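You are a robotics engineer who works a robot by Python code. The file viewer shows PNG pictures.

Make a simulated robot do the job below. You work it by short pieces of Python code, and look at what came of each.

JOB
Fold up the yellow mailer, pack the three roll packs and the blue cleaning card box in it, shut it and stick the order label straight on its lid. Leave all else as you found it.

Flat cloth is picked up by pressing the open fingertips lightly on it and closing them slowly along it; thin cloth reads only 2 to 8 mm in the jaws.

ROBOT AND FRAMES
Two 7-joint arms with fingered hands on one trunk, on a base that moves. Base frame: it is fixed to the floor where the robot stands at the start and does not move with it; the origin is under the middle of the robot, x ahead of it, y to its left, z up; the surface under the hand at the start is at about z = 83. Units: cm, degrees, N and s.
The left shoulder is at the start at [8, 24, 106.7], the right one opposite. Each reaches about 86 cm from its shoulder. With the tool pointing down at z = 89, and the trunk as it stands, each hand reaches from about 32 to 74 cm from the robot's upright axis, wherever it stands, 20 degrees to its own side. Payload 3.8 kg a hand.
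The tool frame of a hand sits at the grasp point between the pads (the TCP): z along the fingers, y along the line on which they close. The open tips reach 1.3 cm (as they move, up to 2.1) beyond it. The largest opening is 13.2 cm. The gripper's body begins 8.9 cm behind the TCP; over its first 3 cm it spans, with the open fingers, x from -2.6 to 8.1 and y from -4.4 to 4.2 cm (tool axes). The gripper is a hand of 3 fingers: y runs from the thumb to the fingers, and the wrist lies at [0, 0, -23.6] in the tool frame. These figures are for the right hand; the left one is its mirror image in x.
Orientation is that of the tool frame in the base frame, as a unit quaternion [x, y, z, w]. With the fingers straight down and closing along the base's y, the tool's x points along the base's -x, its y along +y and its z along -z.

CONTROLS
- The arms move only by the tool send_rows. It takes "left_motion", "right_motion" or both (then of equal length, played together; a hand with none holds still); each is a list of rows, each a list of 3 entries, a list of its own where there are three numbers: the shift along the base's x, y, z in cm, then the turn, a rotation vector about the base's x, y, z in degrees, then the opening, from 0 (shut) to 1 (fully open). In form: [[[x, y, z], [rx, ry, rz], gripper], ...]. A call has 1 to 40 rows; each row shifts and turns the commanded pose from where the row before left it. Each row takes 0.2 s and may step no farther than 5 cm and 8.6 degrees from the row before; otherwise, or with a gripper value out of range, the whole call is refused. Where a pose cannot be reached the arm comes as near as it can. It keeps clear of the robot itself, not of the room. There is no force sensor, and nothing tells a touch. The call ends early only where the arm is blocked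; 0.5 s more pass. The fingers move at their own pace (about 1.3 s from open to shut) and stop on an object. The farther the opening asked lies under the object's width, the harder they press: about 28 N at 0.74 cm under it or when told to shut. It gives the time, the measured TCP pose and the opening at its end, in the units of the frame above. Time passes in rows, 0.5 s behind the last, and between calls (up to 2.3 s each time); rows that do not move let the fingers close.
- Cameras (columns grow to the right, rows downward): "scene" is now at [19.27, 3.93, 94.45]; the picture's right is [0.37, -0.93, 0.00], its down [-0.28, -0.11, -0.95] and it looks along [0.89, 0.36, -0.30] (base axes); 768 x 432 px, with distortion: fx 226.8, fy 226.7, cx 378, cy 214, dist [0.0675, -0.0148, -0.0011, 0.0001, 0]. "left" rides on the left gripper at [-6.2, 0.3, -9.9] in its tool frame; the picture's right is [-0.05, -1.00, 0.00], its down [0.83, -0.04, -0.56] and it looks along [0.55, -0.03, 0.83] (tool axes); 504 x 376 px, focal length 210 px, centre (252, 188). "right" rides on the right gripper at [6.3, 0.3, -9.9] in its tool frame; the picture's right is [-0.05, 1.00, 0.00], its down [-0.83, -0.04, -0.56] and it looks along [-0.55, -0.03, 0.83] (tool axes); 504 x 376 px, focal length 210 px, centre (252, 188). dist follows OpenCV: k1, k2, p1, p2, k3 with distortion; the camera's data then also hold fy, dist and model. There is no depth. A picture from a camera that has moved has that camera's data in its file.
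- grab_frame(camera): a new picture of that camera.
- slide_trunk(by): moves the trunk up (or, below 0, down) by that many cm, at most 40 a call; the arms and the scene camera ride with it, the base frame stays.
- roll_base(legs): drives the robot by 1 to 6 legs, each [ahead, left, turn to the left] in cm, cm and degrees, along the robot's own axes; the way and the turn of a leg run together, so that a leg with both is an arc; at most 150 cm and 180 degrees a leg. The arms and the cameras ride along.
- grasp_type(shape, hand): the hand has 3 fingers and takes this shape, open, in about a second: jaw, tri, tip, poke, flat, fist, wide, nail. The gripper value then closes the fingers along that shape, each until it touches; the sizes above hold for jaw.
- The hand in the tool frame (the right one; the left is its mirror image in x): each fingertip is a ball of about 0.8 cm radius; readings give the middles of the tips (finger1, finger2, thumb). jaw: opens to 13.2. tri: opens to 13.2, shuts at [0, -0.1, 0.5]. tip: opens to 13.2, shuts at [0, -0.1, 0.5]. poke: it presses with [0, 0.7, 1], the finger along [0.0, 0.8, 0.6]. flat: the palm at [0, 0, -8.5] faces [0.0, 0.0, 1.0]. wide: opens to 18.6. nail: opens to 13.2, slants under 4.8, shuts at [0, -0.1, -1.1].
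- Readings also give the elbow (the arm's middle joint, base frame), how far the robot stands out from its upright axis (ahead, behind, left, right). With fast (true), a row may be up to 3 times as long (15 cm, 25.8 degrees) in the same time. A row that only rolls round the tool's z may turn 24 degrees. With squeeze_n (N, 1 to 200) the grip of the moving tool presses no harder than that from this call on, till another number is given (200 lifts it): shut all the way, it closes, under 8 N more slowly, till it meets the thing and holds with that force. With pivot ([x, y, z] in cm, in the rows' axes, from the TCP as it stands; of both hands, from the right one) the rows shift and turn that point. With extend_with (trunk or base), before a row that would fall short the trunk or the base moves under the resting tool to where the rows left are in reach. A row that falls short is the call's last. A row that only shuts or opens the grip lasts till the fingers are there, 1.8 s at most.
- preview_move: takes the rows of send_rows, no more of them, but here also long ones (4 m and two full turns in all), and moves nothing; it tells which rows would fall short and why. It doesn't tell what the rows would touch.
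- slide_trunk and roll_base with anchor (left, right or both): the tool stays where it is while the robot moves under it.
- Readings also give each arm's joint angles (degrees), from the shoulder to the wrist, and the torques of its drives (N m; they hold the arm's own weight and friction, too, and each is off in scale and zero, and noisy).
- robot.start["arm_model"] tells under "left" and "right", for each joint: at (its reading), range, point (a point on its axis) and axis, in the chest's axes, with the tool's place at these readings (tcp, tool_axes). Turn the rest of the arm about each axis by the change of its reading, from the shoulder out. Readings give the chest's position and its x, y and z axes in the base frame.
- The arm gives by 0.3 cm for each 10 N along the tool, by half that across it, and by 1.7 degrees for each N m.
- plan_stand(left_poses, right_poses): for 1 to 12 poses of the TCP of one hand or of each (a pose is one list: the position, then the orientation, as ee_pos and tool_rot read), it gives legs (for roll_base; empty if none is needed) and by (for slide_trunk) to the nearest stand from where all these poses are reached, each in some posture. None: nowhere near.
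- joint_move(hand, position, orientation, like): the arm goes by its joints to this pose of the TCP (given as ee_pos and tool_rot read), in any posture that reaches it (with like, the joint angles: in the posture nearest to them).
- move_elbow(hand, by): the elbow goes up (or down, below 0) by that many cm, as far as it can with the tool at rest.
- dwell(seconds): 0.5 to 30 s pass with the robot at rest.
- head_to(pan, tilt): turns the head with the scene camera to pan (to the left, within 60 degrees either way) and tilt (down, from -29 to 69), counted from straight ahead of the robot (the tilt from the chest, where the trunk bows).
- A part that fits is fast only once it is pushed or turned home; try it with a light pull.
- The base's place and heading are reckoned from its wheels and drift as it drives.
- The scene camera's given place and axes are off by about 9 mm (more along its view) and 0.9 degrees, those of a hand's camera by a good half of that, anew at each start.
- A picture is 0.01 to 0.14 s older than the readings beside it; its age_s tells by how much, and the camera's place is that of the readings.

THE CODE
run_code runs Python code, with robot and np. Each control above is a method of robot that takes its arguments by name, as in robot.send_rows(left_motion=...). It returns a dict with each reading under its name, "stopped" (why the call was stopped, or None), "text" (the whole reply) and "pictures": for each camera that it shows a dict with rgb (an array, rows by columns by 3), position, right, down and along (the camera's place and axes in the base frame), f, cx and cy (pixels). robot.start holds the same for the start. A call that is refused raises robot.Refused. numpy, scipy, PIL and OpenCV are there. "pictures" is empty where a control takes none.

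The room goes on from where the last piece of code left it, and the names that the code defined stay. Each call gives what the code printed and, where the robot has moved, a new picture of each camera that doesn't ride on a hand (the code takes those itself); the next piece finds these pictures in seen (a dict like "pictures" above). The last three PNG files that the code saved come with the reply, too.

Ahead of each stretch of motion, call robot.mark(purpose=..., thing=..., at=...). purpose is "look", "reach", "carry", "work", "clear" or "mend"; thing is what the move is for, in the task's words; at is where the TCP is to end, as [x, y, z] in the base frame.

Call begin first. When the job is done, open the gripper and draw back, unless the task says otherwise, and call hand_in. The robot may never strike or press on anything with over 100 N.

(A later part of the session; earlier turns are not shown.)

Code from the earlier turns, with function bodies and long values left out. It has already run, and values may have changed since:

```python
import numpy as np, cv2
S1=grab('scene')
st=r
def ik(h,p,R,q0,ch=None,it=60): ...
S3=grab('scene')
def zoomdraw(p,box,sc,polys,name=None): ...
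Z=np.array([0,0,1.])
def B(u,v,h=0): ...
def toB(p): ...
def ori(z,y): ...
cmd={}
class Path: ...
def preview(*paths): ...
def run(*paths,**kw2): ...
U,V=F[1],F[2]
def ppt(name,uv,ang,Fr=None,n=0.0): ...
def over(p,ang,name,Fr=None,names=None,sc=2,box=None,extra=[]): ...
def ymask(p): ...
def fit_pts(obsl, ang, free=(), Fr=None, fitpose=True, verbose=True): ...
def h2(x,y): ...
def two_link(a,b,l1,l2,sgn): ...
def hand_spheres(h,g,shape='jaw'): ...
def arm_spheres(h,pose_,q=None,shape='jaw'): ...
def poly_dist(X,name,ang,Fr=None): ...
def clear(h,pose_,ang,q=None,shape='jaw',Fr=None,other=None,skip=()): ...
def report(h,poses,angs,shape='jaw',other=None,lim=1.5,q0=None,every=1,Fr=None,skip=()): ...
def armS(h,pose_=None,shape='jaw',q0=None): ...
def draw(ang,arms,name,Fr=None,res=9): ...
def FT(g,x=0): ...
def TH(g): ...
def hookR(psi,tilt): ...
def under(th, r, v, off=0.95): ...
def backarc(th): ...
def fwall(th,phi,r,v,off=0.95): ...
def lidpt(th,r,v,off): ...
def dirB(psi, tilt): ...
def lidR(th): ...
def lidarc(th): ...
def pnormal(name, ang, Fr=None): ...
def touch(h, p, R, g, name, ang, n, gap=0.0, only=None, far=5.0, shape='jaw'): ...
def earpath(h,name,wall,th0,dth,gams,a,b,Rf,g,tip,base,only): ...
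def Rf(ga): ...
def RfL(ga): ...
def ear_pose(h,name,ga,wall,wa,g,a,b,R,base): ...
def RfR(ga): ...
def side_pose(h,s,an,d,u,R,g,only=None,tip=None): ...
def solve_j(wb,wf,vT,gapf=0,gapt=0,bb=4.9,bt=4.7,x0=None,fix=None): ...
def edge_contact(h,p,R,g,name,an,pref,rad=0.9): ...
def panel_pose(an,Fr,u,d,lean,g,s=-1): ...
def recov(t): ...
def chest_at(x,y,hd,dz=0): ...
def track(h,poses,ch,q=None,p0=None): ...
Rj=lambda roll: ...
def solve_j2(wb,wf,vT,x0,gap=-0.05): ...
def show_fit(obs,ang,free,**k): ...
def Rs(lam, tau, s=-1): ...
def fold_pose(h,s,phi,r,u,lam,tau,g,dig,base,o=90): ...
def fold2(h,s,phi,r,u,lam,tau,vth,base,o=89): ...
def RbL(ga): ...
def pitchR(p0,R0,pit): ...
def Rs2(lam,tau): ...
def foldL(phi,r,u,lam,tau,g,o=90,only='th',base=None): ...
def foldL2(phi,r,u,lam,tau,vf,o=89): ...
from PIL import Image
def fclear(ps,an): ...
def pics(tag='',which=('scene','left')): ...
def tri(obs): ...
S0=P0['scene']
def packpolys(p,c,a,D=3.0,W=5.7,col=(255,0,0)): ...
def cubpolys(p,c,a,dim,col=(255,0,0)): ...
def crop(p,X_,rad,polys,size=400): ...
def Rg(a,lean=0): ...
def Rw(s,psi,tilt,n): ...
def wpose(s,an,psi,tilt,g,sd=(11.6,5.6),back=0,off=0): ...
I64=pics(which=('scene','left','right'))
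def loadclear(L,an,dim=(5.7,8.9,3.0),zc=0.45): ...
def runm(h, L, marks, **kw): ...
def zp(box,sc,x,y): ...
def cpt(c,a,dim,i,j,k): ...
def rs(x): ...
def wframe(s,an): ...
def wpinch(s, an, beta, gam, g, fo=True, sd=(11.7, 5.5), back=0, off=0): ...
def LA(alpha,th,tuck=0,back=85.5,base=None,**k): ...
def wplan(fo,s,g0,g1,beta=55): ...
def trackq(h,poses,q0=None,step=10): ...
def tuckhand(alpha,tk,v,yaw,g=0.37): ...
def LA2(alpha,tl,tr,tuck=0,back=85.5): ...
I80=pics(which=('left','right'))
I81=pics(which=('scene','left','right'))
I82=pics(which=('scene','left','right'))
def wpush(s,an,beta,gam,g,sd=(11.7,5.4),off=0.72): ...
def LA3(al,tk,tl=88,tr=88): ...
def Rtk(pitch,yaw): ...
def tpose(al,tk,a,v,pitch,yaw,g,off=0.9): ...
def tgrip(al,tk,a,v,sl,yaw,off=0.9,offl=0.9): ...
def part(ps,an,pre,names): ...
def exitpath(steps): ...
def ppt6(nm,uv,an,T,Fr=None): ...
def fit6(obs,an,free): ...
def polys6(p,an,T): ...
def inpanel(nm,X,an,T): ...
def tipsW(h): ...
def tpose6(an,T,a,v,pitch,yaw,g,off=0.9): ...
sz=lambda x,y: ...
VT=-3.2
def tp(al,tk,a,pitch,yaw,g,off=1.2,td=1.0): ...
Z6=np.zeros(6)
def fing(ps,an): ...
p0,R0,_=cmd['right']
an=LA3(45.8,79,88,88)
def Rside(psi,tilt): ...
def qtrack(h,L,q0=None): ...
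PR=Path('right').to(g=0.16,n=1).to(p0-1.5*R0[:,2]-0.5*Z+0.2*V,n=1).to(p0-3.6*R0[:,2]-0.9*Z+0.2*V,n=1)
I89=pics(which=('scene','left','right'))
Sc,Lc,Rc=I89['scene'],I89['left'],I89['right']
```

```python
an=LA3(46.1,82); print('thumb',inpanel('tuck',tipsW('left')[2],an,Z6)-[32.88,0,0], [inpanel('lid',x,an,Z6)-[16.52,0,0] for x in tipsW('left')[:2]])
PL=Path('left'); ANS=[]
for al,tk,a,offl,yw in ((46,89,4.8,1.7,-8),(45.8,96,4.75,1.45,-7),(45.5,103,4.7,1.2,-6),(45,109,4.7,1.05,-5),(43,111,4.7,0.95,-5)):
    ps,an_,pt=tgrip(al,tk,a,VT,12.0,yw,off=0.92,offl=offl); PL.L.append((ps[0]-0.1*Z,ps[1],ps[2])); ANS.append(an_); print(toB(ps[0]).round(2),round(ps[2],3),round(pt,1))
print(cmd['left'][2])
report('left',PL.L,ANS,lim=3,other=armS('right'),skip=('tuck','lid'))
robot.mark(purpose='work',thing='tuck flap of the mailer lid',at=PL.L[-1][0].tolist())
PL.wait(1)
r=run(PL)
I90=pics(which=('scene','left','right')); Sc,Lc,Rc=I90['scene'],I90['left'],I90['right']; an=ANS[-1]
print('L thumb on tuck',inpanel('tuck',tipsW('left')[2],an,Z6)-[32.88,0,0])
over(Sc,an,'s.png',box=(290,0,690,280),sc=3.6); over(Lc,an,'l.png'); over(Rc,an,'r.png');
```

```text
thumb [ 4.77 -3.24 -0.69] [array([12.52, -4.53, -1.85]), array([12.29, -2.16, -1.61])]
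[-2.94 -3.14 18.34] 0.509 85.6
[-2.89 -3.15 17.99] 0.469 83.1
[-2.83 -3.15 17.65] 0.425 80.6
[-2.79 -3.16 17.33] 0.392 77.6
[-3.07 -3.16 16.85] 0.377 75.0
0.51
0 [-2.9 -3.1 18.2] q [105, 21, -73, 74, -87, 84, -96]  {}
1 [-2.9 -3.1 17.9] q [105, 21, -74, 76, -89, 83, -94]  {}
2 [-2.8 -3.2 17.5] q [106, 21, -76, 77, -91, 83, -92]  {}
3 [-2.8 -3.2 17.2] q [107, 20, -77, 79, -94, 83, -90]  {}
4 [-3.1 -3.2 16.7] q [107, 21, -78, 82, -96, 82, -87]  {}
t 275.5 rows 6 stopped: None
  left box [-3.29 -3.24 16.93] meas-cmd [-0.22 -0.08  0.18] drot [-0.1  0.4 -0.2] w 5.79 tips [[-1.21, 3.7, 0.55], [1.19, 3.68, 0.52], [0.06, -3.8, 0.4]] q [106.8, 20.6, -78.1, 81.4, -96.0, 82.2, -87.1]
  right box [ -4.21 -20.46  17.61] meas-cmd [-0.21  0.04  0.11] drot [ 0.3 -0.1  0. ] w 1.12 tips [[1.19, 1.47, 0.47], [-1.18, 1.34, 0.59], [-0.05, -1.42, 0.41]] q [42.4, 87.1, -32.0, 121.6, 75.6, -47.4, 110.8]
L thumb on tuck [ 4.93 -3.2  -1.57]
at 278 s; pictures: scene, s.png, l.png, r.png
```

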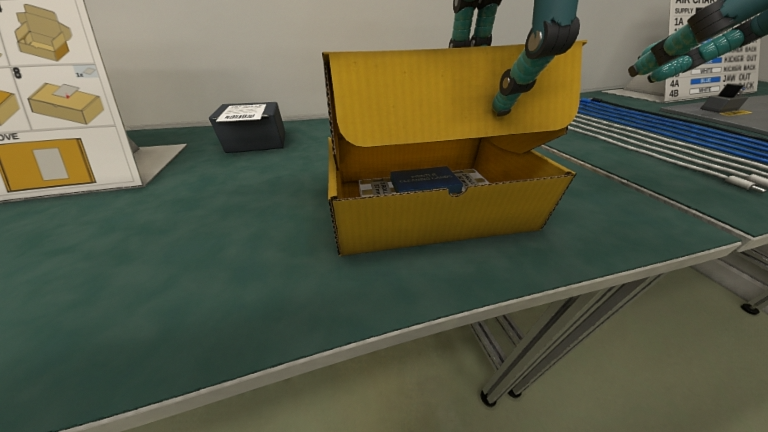

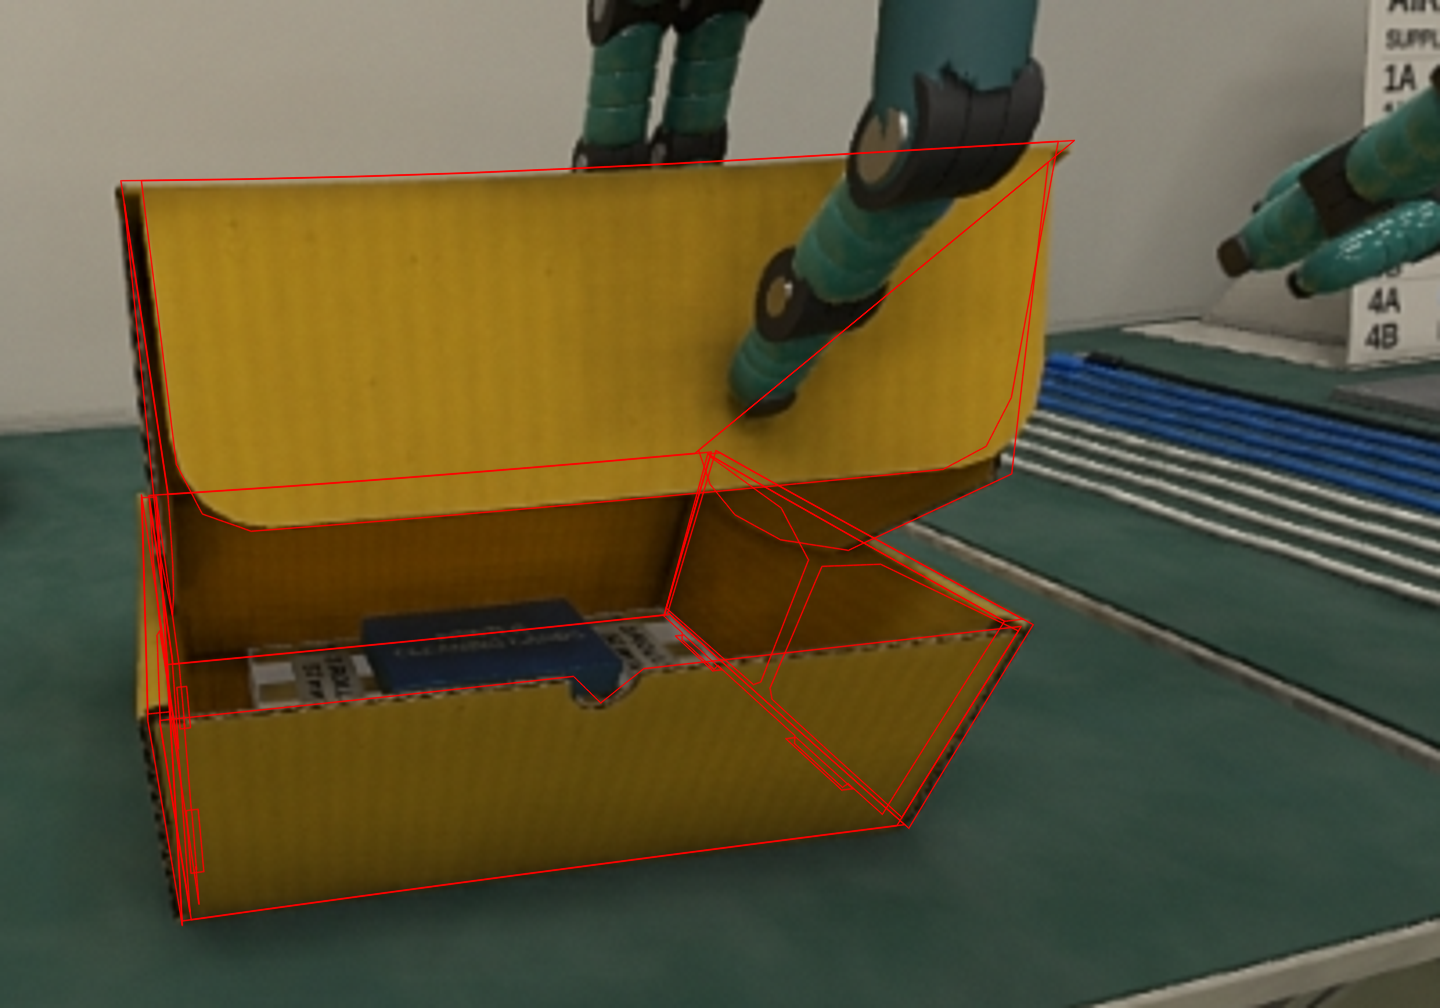

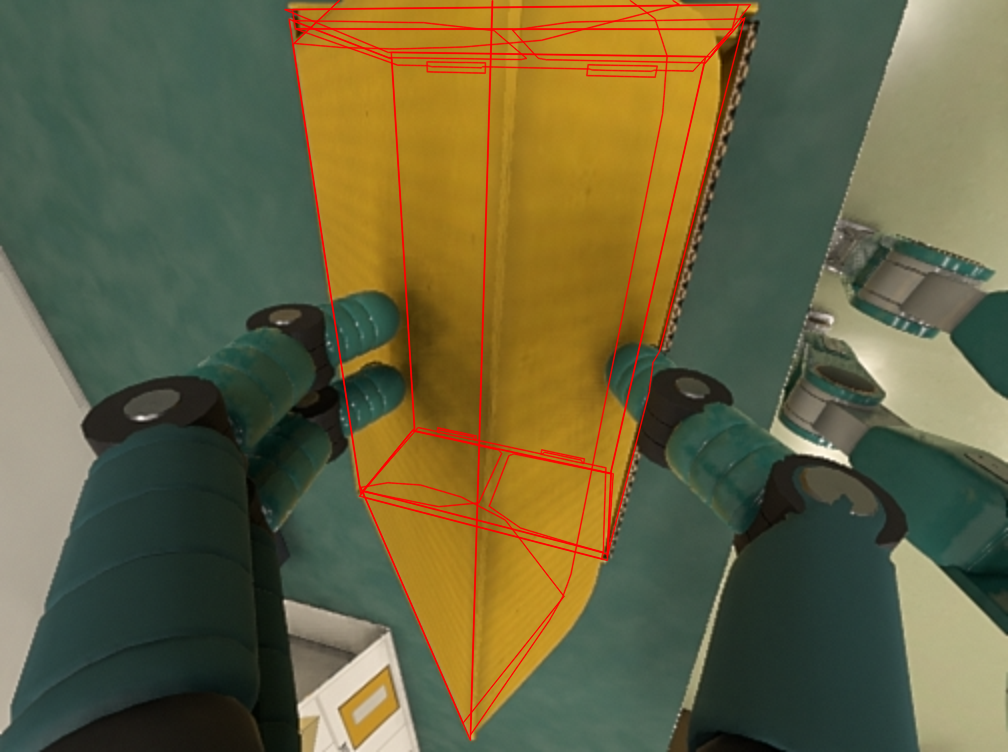

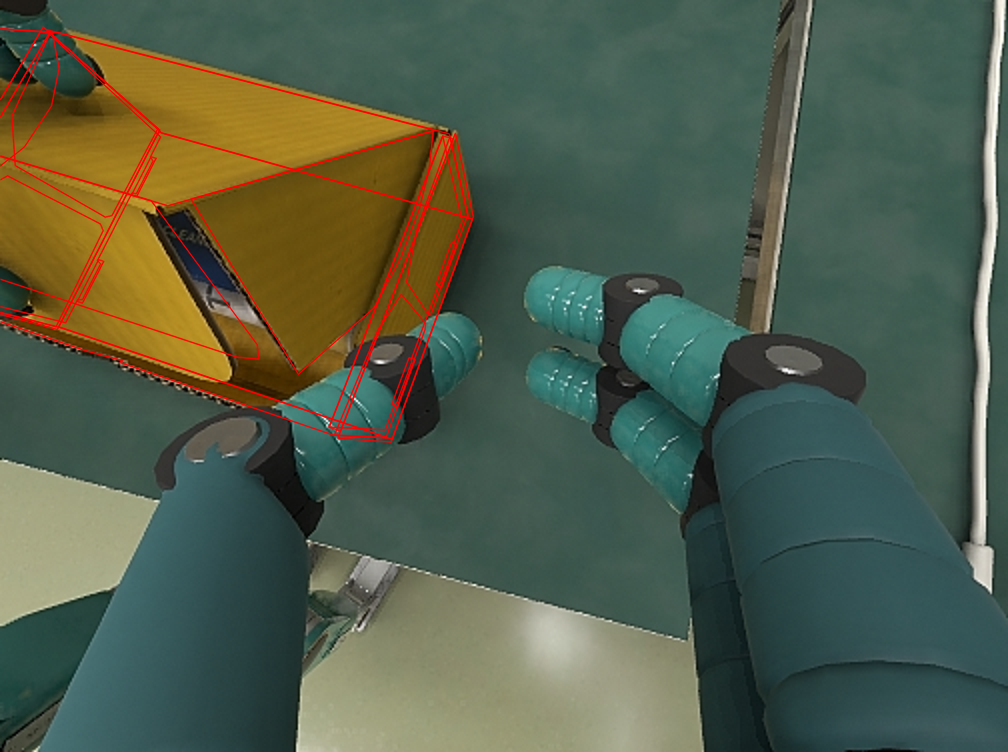

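```python
I91=pics(which=('scene','left','right')); Sc,Lc,Rc=I91['scene'],I91['left'],I91['right']
an=LA3(42,106)
over(Sc,an,'s.png',box=(290,0,690,280),sc=3.6); over(Lc,an,'l.png'); over(Rc,an,'r.png',box=(0,0,280,250),sc=4);
g=robot.grab_frame(camera='left'); print({k:g[k] for k in g if 'tips' in k or 'ee_pos' in k})
```

```text
{}
at 283 s; pictures: s.png, l.png, r.png
```

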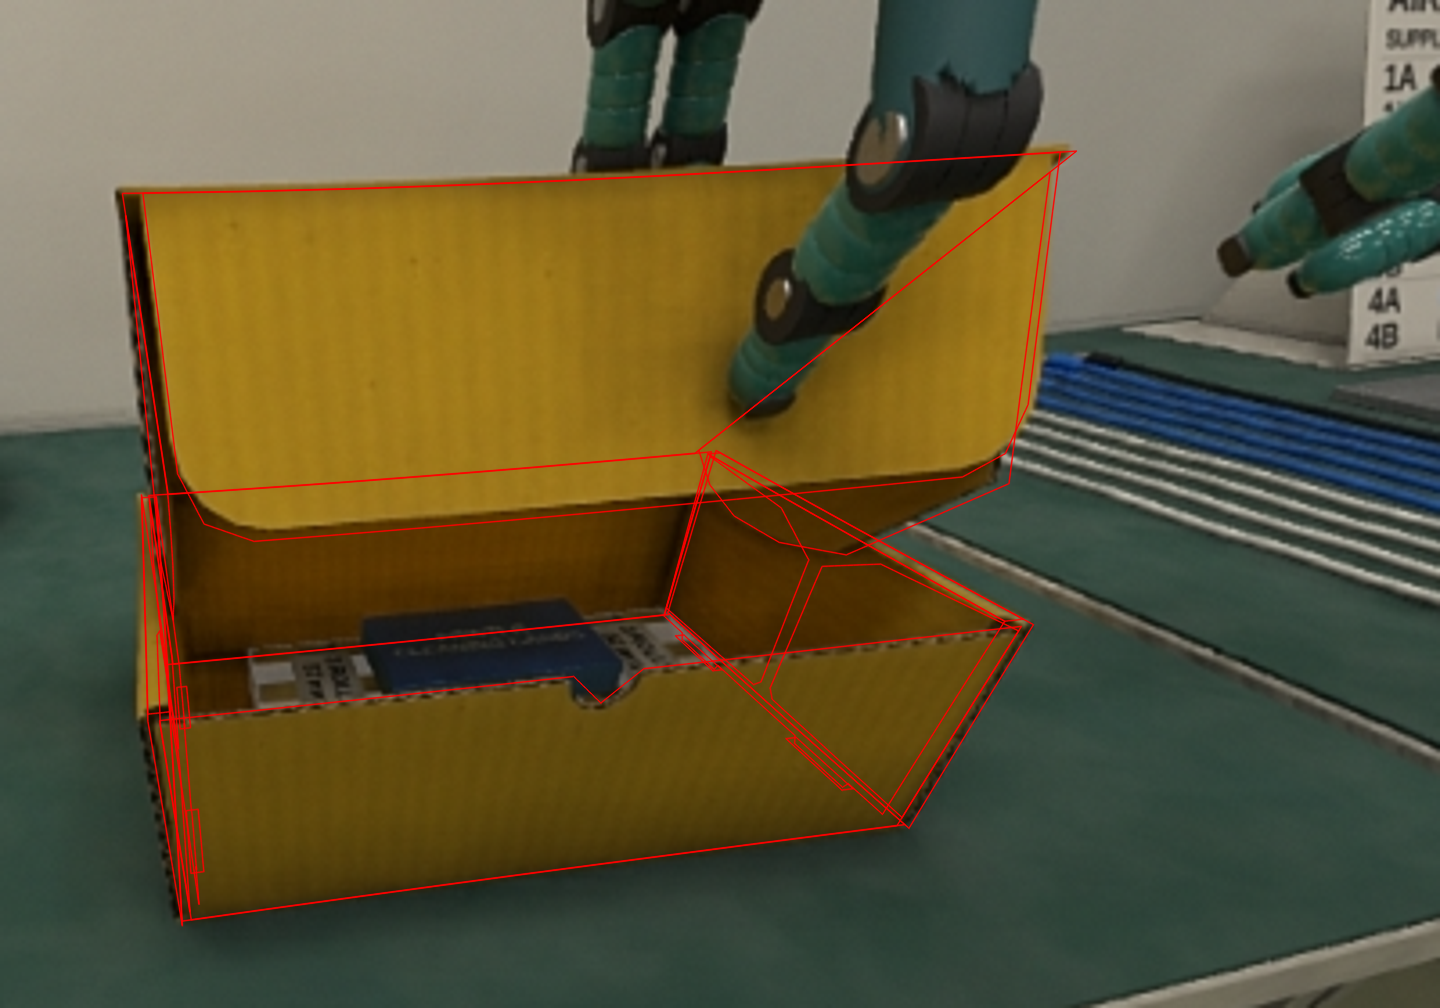

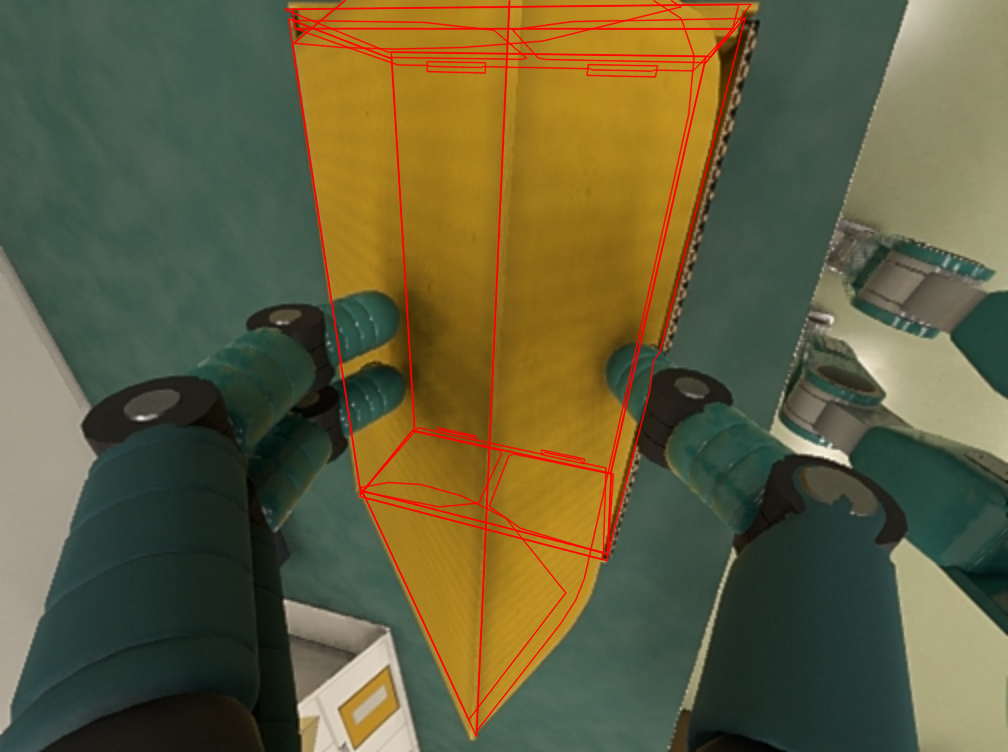

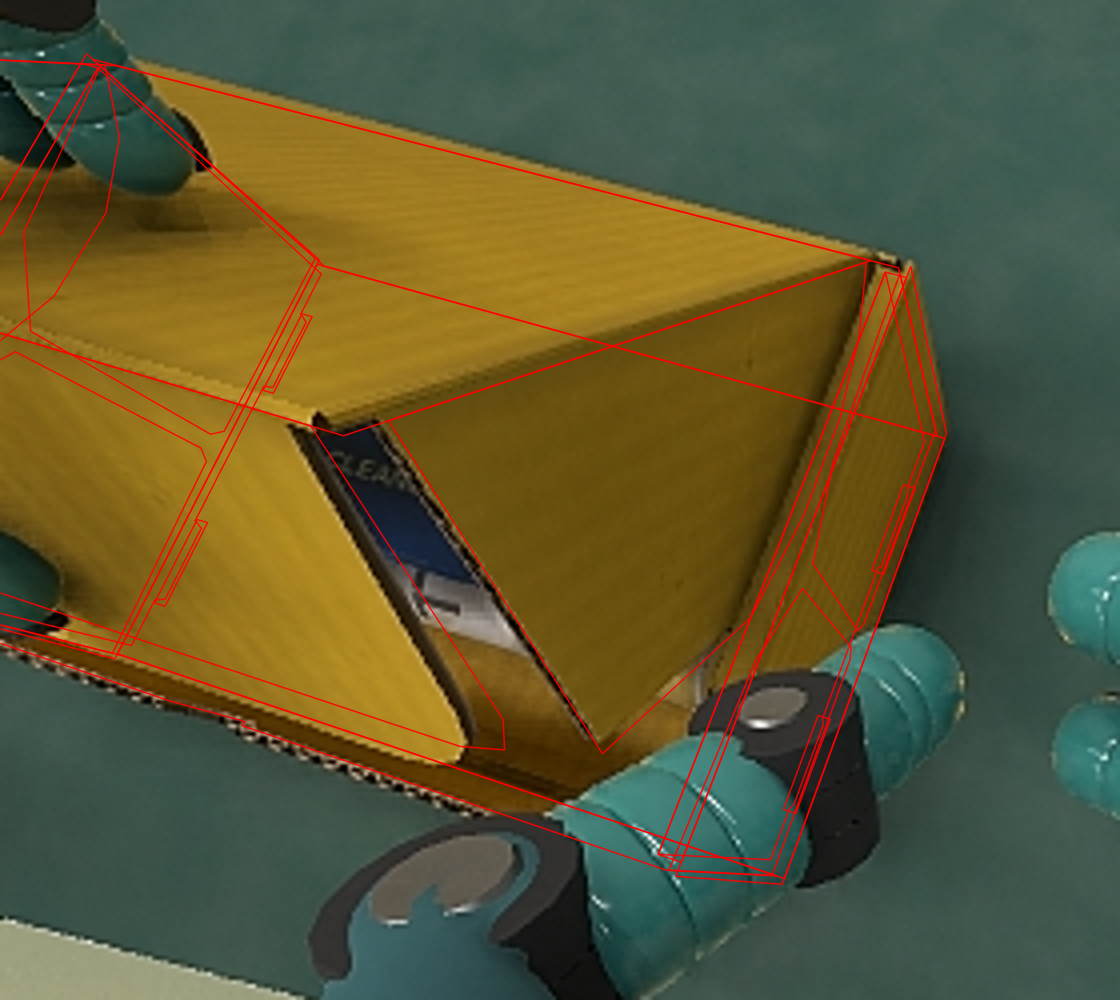

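```python
G0=cmd['left'][2]; THe=np.array([0,-3.8,0.4]); FTe=np.array([0,3.69,0.53])
def tgrip2(al,tk,a,yaw=-4,off=0.9,offl=0.9,th=THe,ft=FTe,g=G0):
    an=LA3(al,tk); X=ppt('tuck',(32.881+a,VT),an)[0]-off*pnormal('tuck',an)
    best=min(np.arange(30,100,0.25),key=lambda pt: abs(inpanel('lid',X+Rtk(pt,yaw)@(ft-th),an,Z6)[2]+offl))
    R=Rtk(best,yaw); return (X-R@th,R,g),an,best
def inpanel(nm,X,an,T):
    P_=ppt6(nm,[(0,0),(1,0),(0,1)],an,T); e1=P_[1]-P_[0]; e2=P_[2]-P_[0]; return np.array([(X-P_[0])@e1,(X-P_[0])@e2,(X-P_[0])@np.cross(e1,e2)]).round(3)
an=LA3(42.2,103); print('thumb',inpanel('tuck',tipsW('left')[2],an,Z6)-[32.88,0,0], [inpanel('lid',x,an,Z6)-[16.52,0,0] for x in tipsW('left')[:2]])
bias=np.array([0.15,0.05,-0.15])@np.array([U,V,Z])
PL=Path('left'); ANS=[]
for al,tk in ((41,107),(38,109),(35,109.5),(32,109.5),(30,109.5)):
    ps,an_,pt=tgrip2(al,tk,4.75); PL.L.append((ps[0]+bias,ps[1],ps[2])); ANS.append(an_); print(toB(ps[0]).round(2),pt,'tip',toB(ppt('tuck',(40.46,0),an_)[0]).round(2))
report('left',PL.L,ANS,lim=3,other=armS('right'),skip=('tuck','lid')); preview(PL)
```

```text
thumb [ 4.865 -3.204 -0.888] [array([11.995, -4.504, -1.313]), array([11.849, -2.111, -1.201])]
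[-3.02 -3.17 16.19] 80.5 tip [-7.03  0.   12.22]
[-3.26 -3.17 15.48] 77.75 tip [-6.96  0.   11.31]
[-3.58 -3.17 14.84] 74.75 tip [-7.03 -0.   10.49]
[-3.9  -3.17 14.2 ] 71.75 tip [-7.11  0.    9.68]
[-4.09 -3.17 13.77] 69.75 tip [-7.15 -0.    9.13]
0 [-2.9 -3.1 16. ] q [106, 19, -77, 76, -92, 83, -92]  {}
1 [-3.1 -3.1 15.3] q [106, 19, -79, 79, -95, 82, -89]  {}
2 [-3.4 -3.1 14.7] q [106, 19, -80, 82, -98, 81, -85]  {}
3 [-3.7 -3.1 14.1] q [106, 19, -82, 85, -101, 81, -82]  {}
4 [-3.9 -3.1 13.6] q [106, 19, -83, 87, -103, 80, -79]  {}
5 rows: every row is in reach
left fingertips at the last pose, as now bent (base frame): [[36.4, -5.1, 97.5], [36.3, -2.7, 97.4], [29.3, -4.3, 94.9]]
at 286 s; pictures: scene
```

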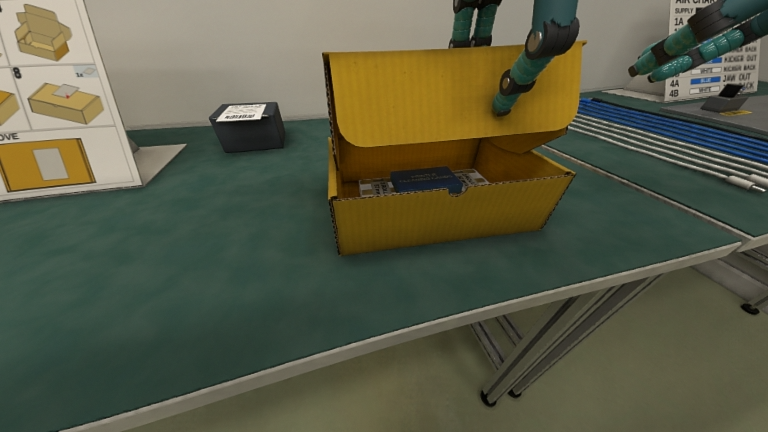

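```python
robot.mark(purpose='work',thing='lid of the mailer, tuck behind the front wall',at=PL.L[-1][0].tolist())
r=run(PL)
I92=pics(which=('scene','left','right')); Sc,Lc,Rc=I92['scene'],I92['left'],I92['right']; an=ANS[-1]
print('L thumb on tuck',inpanel('tuck',tipsW('left')[2],an,Z6)-[32.88,0,0])
over(Sc,an,'s.png',box=(290,0,690,280),sc=3.6); over(Rc,an,'r.png',box=(0,0,280,250),sc=4);
```

```text
t 286.9 rows 5 stopped: None
  left box [-3.98 -3.28 13.85] meas-cmd [-0.04 -0.16  0.23] drot [-0.  -0.  -0.1] w 5.4 tips [[-1.18, 3.46, 0.48], [1.21, 3.46, 0.55], [-0.03, -3.62, 0.46]] q [107.2, 19.4, -83.5, 86.6, -102.2, 79.6, -79.4]
  right box [ -4.22 -20.45  17.63] meas-cmd [-0.22  0.05  0.13] drot [ 0.3 -0.1  0. ] w 1.12 tips [[1.19, 1.47, 0.47], [-1.18, 1.34, 0.59], [-0.05, -1.42, 0.41]] q [42.5, 87.4, -31.8, 121.7, 75.7, -47.3, 110.9]
L thumb on tuck [ 4.609 -3.337 -0.625]
at 287 s; pictures: scene, l.png, s.png, r.png
```

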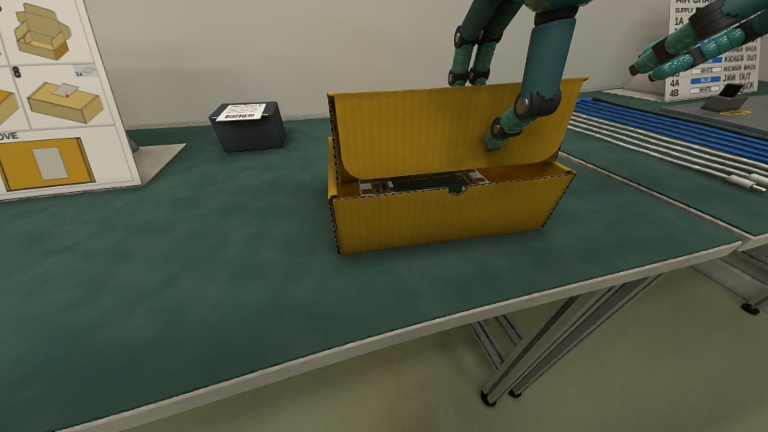

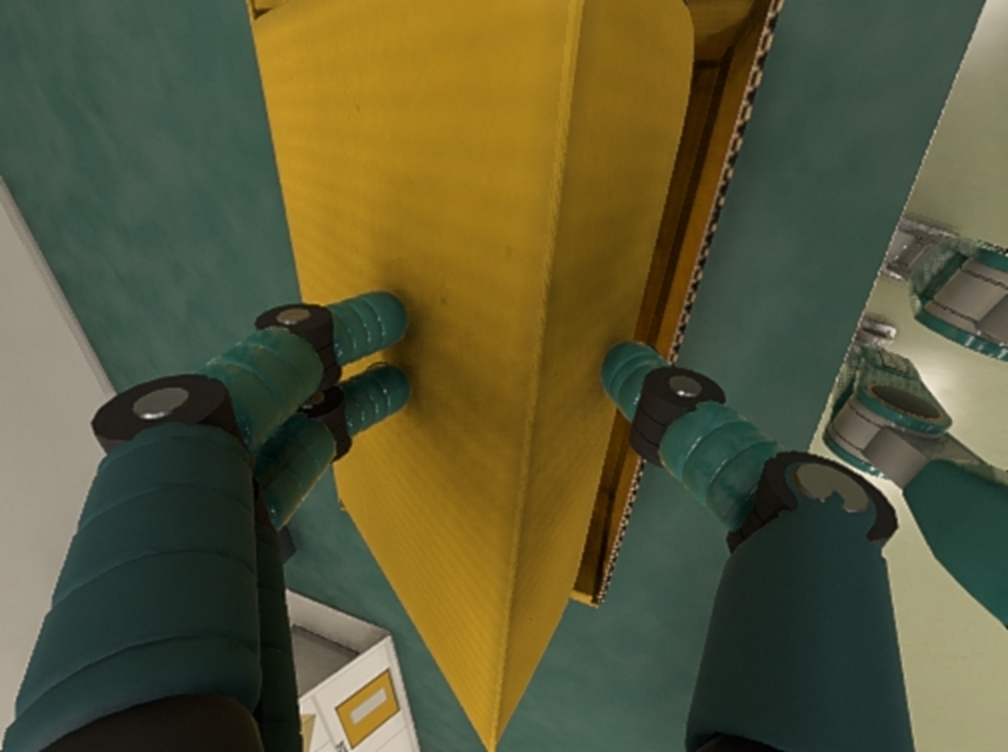

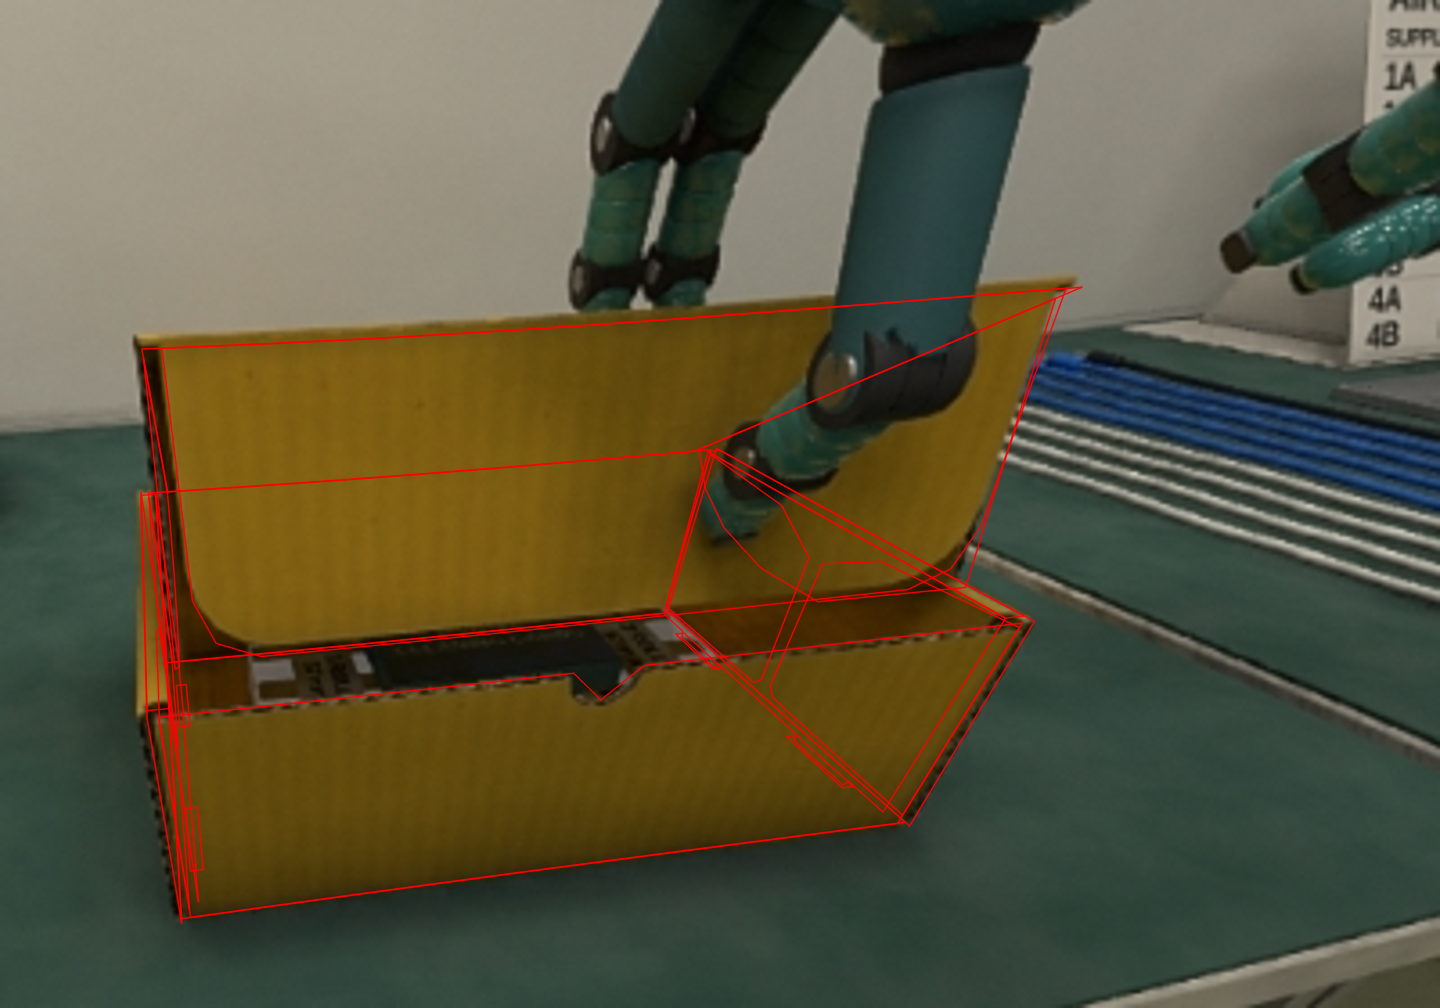

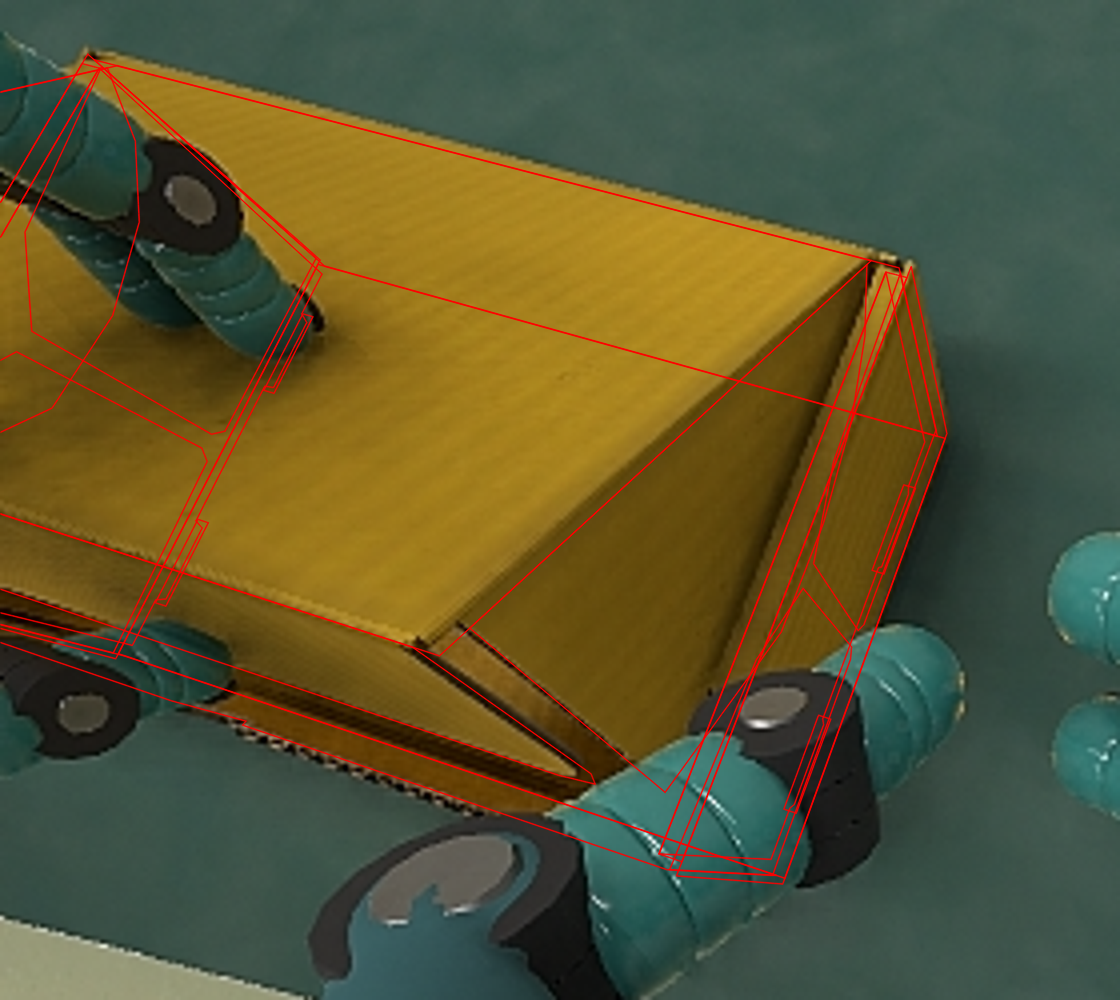

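```python
an=LA3(30.7,111); print([inpanel('lid',x,an,Z6)-[16.52,0,0] for x in tipsW('left')[:2]])
THe=np.array([0,-3.6,0.45]); FTe=np.array([0,3.46,0.52])
PL=Path('left'); ANS=[]
for al,tk in ((27,110),(24,109),(21.5,108)):
    ps,an_,pt=tgrip2(al,tk,4.6,th=THe,ft=FTe); PL.L.append((ps[0]+bias,ps[1],ps[2])); ANS.append(an_); print(pt,inpanel('lid',ps[0]+ps[1]@FTe,an_,Z6)-[16.52,0,0])
def tkwall(al):
    ts=np.arange(80,112,0.5); return ts[np.argmin([abs(toB(ppt('tuck',(40.46,0),LA3(al,t))[0])[0]+8.2) for t in ts])]
for al,pt,g,yw in ((19.5,68,.39,-4),(16.5,75,.45,-3),(13,81,.51,-2),(9,86,.55,-1),(5,88,.57,0),(1.5,88,.57,0),(-1.3,88,.57,0)):
    an_=LA3(al,tkwall(al)); R=Rtk(pt,yw); X=ppt('lid',(16.516+11.6,VT),an_)[0]-0.9*pnormal('lid',an_)
    PL.L.append((X-R@FT(g,0)+bias,R,g)); ANS.append(an_)
report('left',PL.L,ANS,lim=1.5,other=armS('right'),skip=('lid',)); preview(PL); print([a['tuck'] for a in ANS])
```

```text
[array([10.945, -4.494, -0.797]), array([10.757, -2.115, -0.648])]
64.75 [11.256 -3.205 -0.909]
61.75 [11.337 -3.205 -0.897]
59.0 [11.442 -3.205 -0.906]
0 [-4.4 -3.1 13.2] q [108, 19, -86, 91, -108, 80, -73]  {'tuck': (-0.53, 'thd')}
1 [-4.7 -3.1 12.5] q [108, 18, -88, 93, -111, 80, -70]  {'tuck': (-0.53, 'thd')}
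2 [-5.  -3.1 12. ] q [108, 17, -89, 95, -114, 80, -66]  {'front': (0.85, 'thd'), 'tuck': (-0.52, 'thd')}
3 [-5.4 -3.1 12.2] q [107, 19, -86, 91, -105, 79, -74]  {'front': (1.15, 'thd'), 'tuck': (-0.17, 'thd')}
4 [-6.1 -3.1 11.9] q [106, 18, -84, 86, -99, 79, -79]  {'front': (1.45, 'thd'), 'tuck': (1.05, 'thd')}
5 [-6.8 -3.1 11.6] q [104, 18, -82, 82, -93, 81, -84]  {}
6 [-7.3 -3.1 11.1] q [103, 16, -81, 78, -89, 82, -88]  {}
7 [-7.5 -3.1 10.5] q [103, 15, -81, 75, -88, 83, -90]  {}
8 [-7.6 -3.2  9.8] q [102, 15, -81, 75, -88, 83, -89]  {}
9 [-7.7 -3.1  9.2] q [102, 15, -82, 75, -89, 82, -89]  {}
10 rows: every row is in reach
left fingertips at the last pose, as now bent (base frame): [[32.5, -5.3, 91.9], [32.4, -2.9, 91.9], [25.4, -4.5, 91.7]]
[110, 109, 108, np.float64(100.5), np.float64(99.5), np.float64(98.0), np.float64(95.5), np.float64(92.5), np.float64(89.5), np.float64(87.0)]
at 287 s; pictures: scene
```

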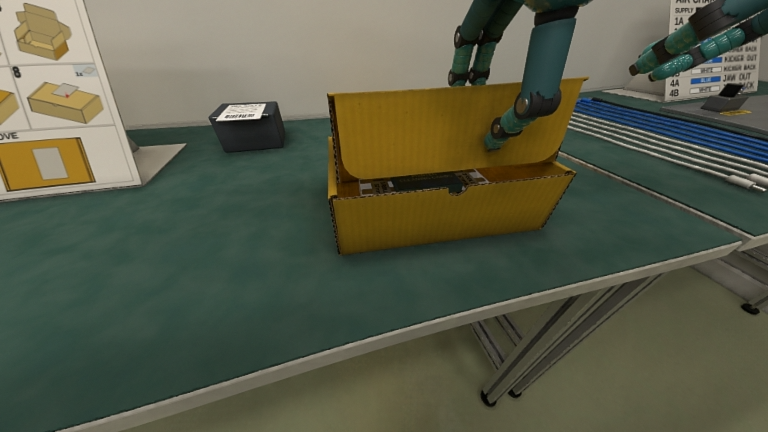

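```python
L_=PL.L[:3]
for al,pt,g,yw in ((19.5,66.5,.39,-4),(16.5,74,.45,-3),(13,81,.51,-2),(9,86,.55,-1),(5,88,.57,0),(1.5,88,.57,0),(-1.3,88,.57,0)):
    an_=LA3(al,tkwall(al)); R=Rtk(pt,yw); X=ppt('lid',(16.516+11.5,VT),an_)[0]-0.9*pnormal('lid',an_)
    L_.append((X-R@FT(g,0)+bias,R,g))
PL=Path('left'); PL.L=L_; PL.wait(1)
robot.mark(purpose='work',thing='lid of the mailer, pressed shut',at=PL.L[-1][0].tolist())
r=run(PL)
I93=pics(which=('scene','left','right')); Sc,Lc,Rc=I93['scene'],I93['left'],I93['right']; an=LA3(0,88)
print([toB(x).round(2) for x in tipsW('left')])
zoomdraw(Sc,(290,40,690,280),3.6,[],'s.png'); zoomdraw(Rc,(0,0,280,250),4,[],'r.png');
```

```text
t 289.6 rows 11 stopped: None
  left box [-7.32 -3.14  9.46] meas-cmd [0.27 0.01 0.23] drot [-0.1 -0.2 -0. ] w 7.84 tips [[-1.24, 4.81, 0.55], [1.21, 4.67, 0.52], [-0.03, -4.74, 0.4]] q [101.5, 14.7, -81.0, 74.8, -89.0, 82.5, -89.6]
  right box [ -4.16 -20.45  17.62] meas-cmd [-0.16  0.05  0.12] drot [ 0.3 -0.1  0. ] w 1.12 tips [[1.19, 1.47, 0.47], [-1.18, 1.34, 0.59], [-0.05, -1.42, 0.41]] q [42.5, 87.4, -31.8, 121.7, 75.7, -47.3, 110.9]
[array([-2.5 , -4.39,  9.1 ]), array([-2.64, -1.94,  9.12]), array([-12.04,  -3.17,   8.88])]
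at 290 s; pictures: scene, l.png, s.png, r.png
```

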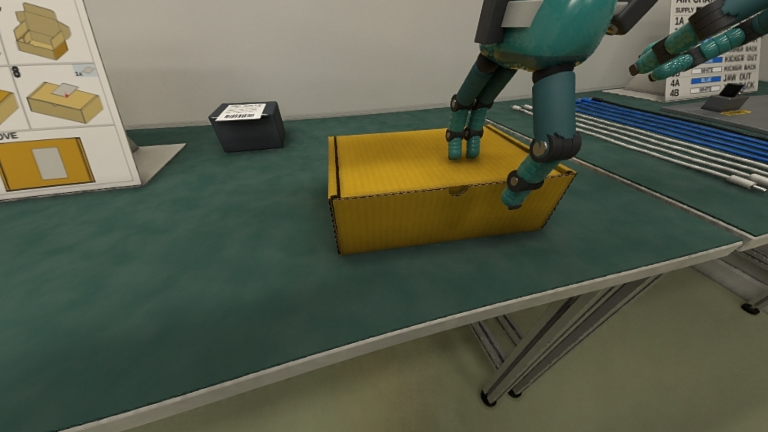

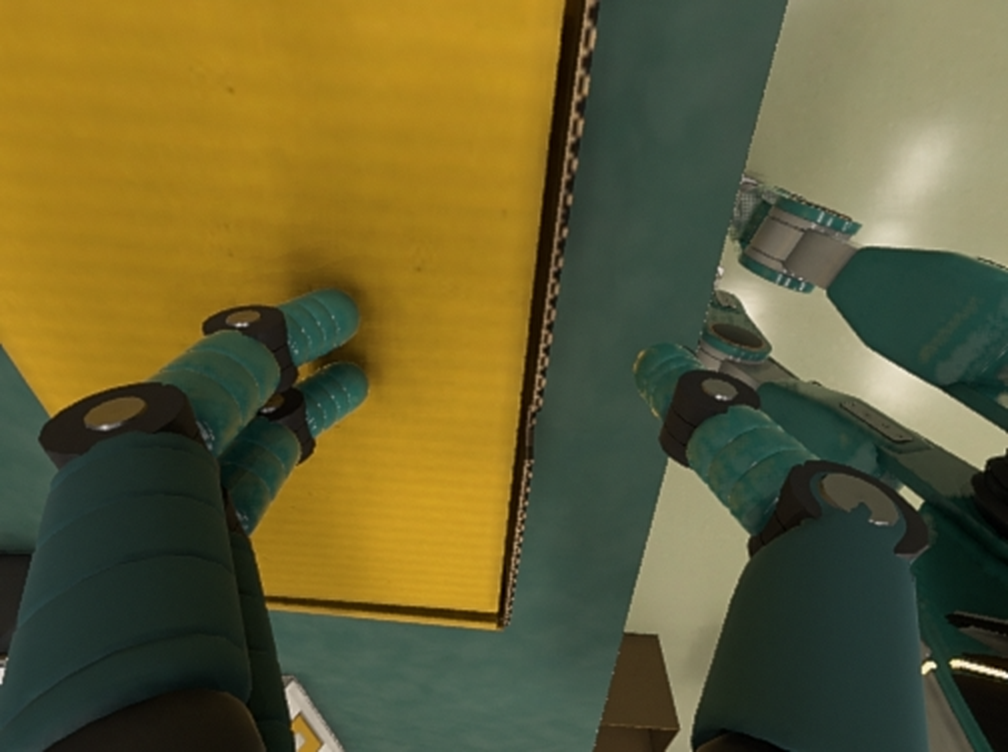

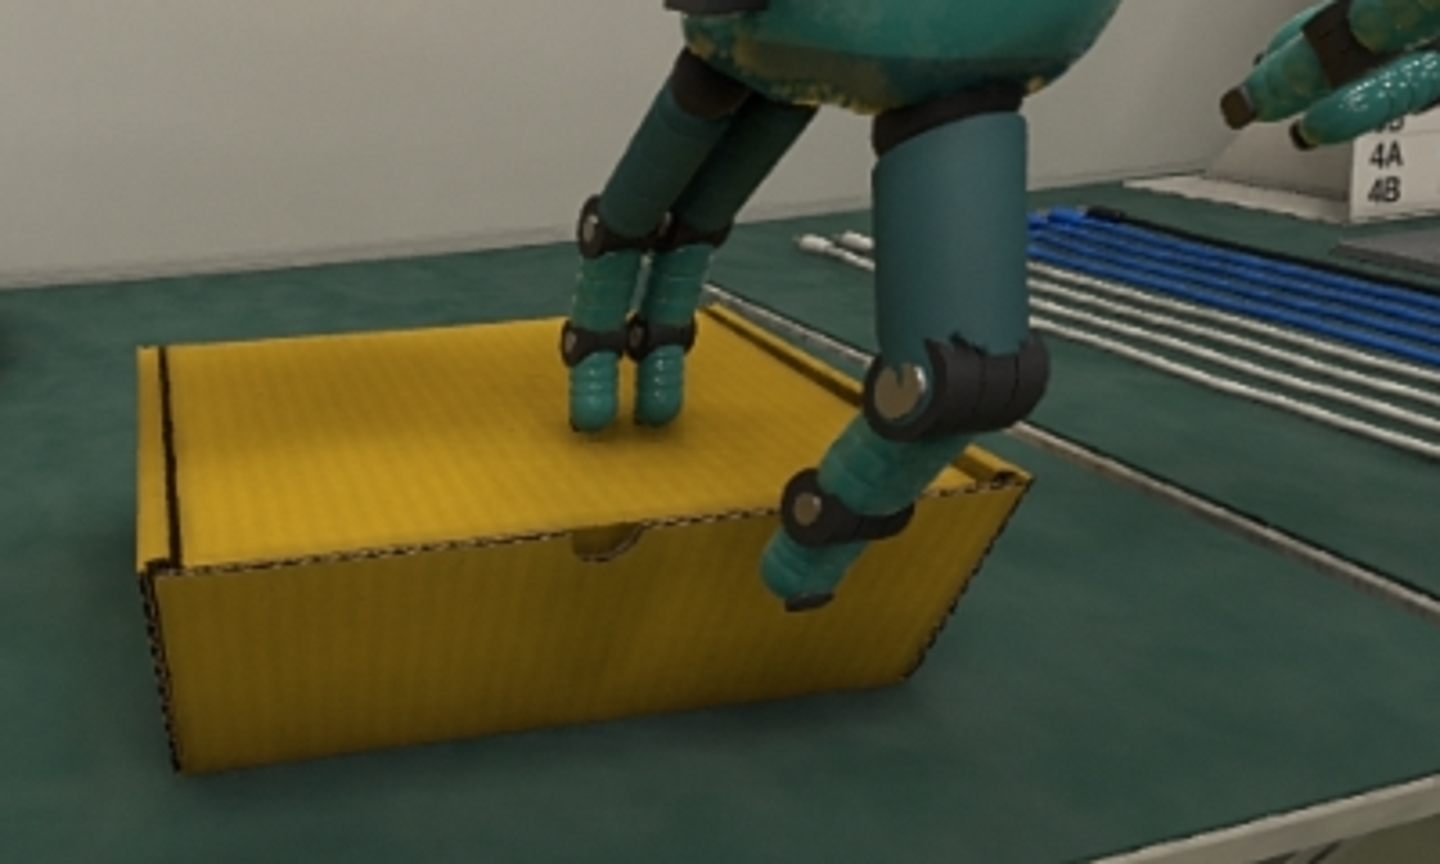

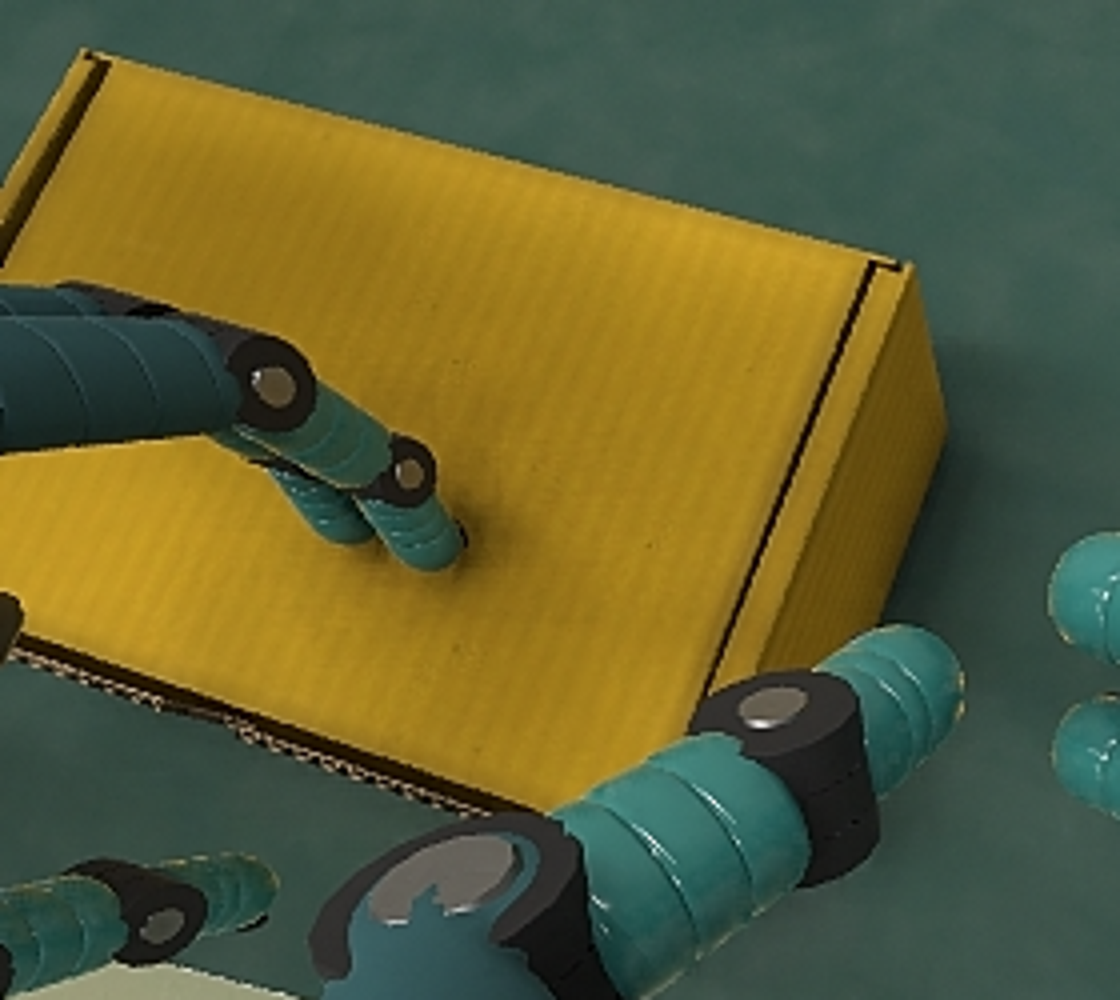

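```python
zoomdraw(I81['left'],(0,0,140,165),7,[],'z1.png')
a=zoomdraw(I64['left'],(370,0,504,185),5,[]); b=zoomdraw(I82['left'],(0,0,130,70),6,[]); c=zoomdraw(I80['left'],(55,150,150,260),5,[])
im=np.zeros((1000,1460,3),np.uint8); im[:a.shape[0],:a.shape[1]]=a; im[:b.shape[0],680:680+b.shape[1]]=b; im[440:440+c.shape[0],680:680+c.shape[1]]=c; Image.fromarray(im).save('z2.png')
a=zoomdraw(I93['scene'],(200,92,295,160),8,[]); b=zoomdraw(S1,(300,200,385,268),8,[]); c=zoomdraw(S0,(298,150,383,208),8,[]); d=zoomdraw(S3,(203,222,298,290),8,[])
im=np.zeros((1090,1530,3),np.uint8); im[:544,:760]=a; im[:544,770:770+680]=b; im[546:546+464,:680]=c; im[546:,770:]=d; Image.fromarray(im).save('z3.png')
```

```text
at 290 s; pictures: z1.png, z2.png, z3.png
```

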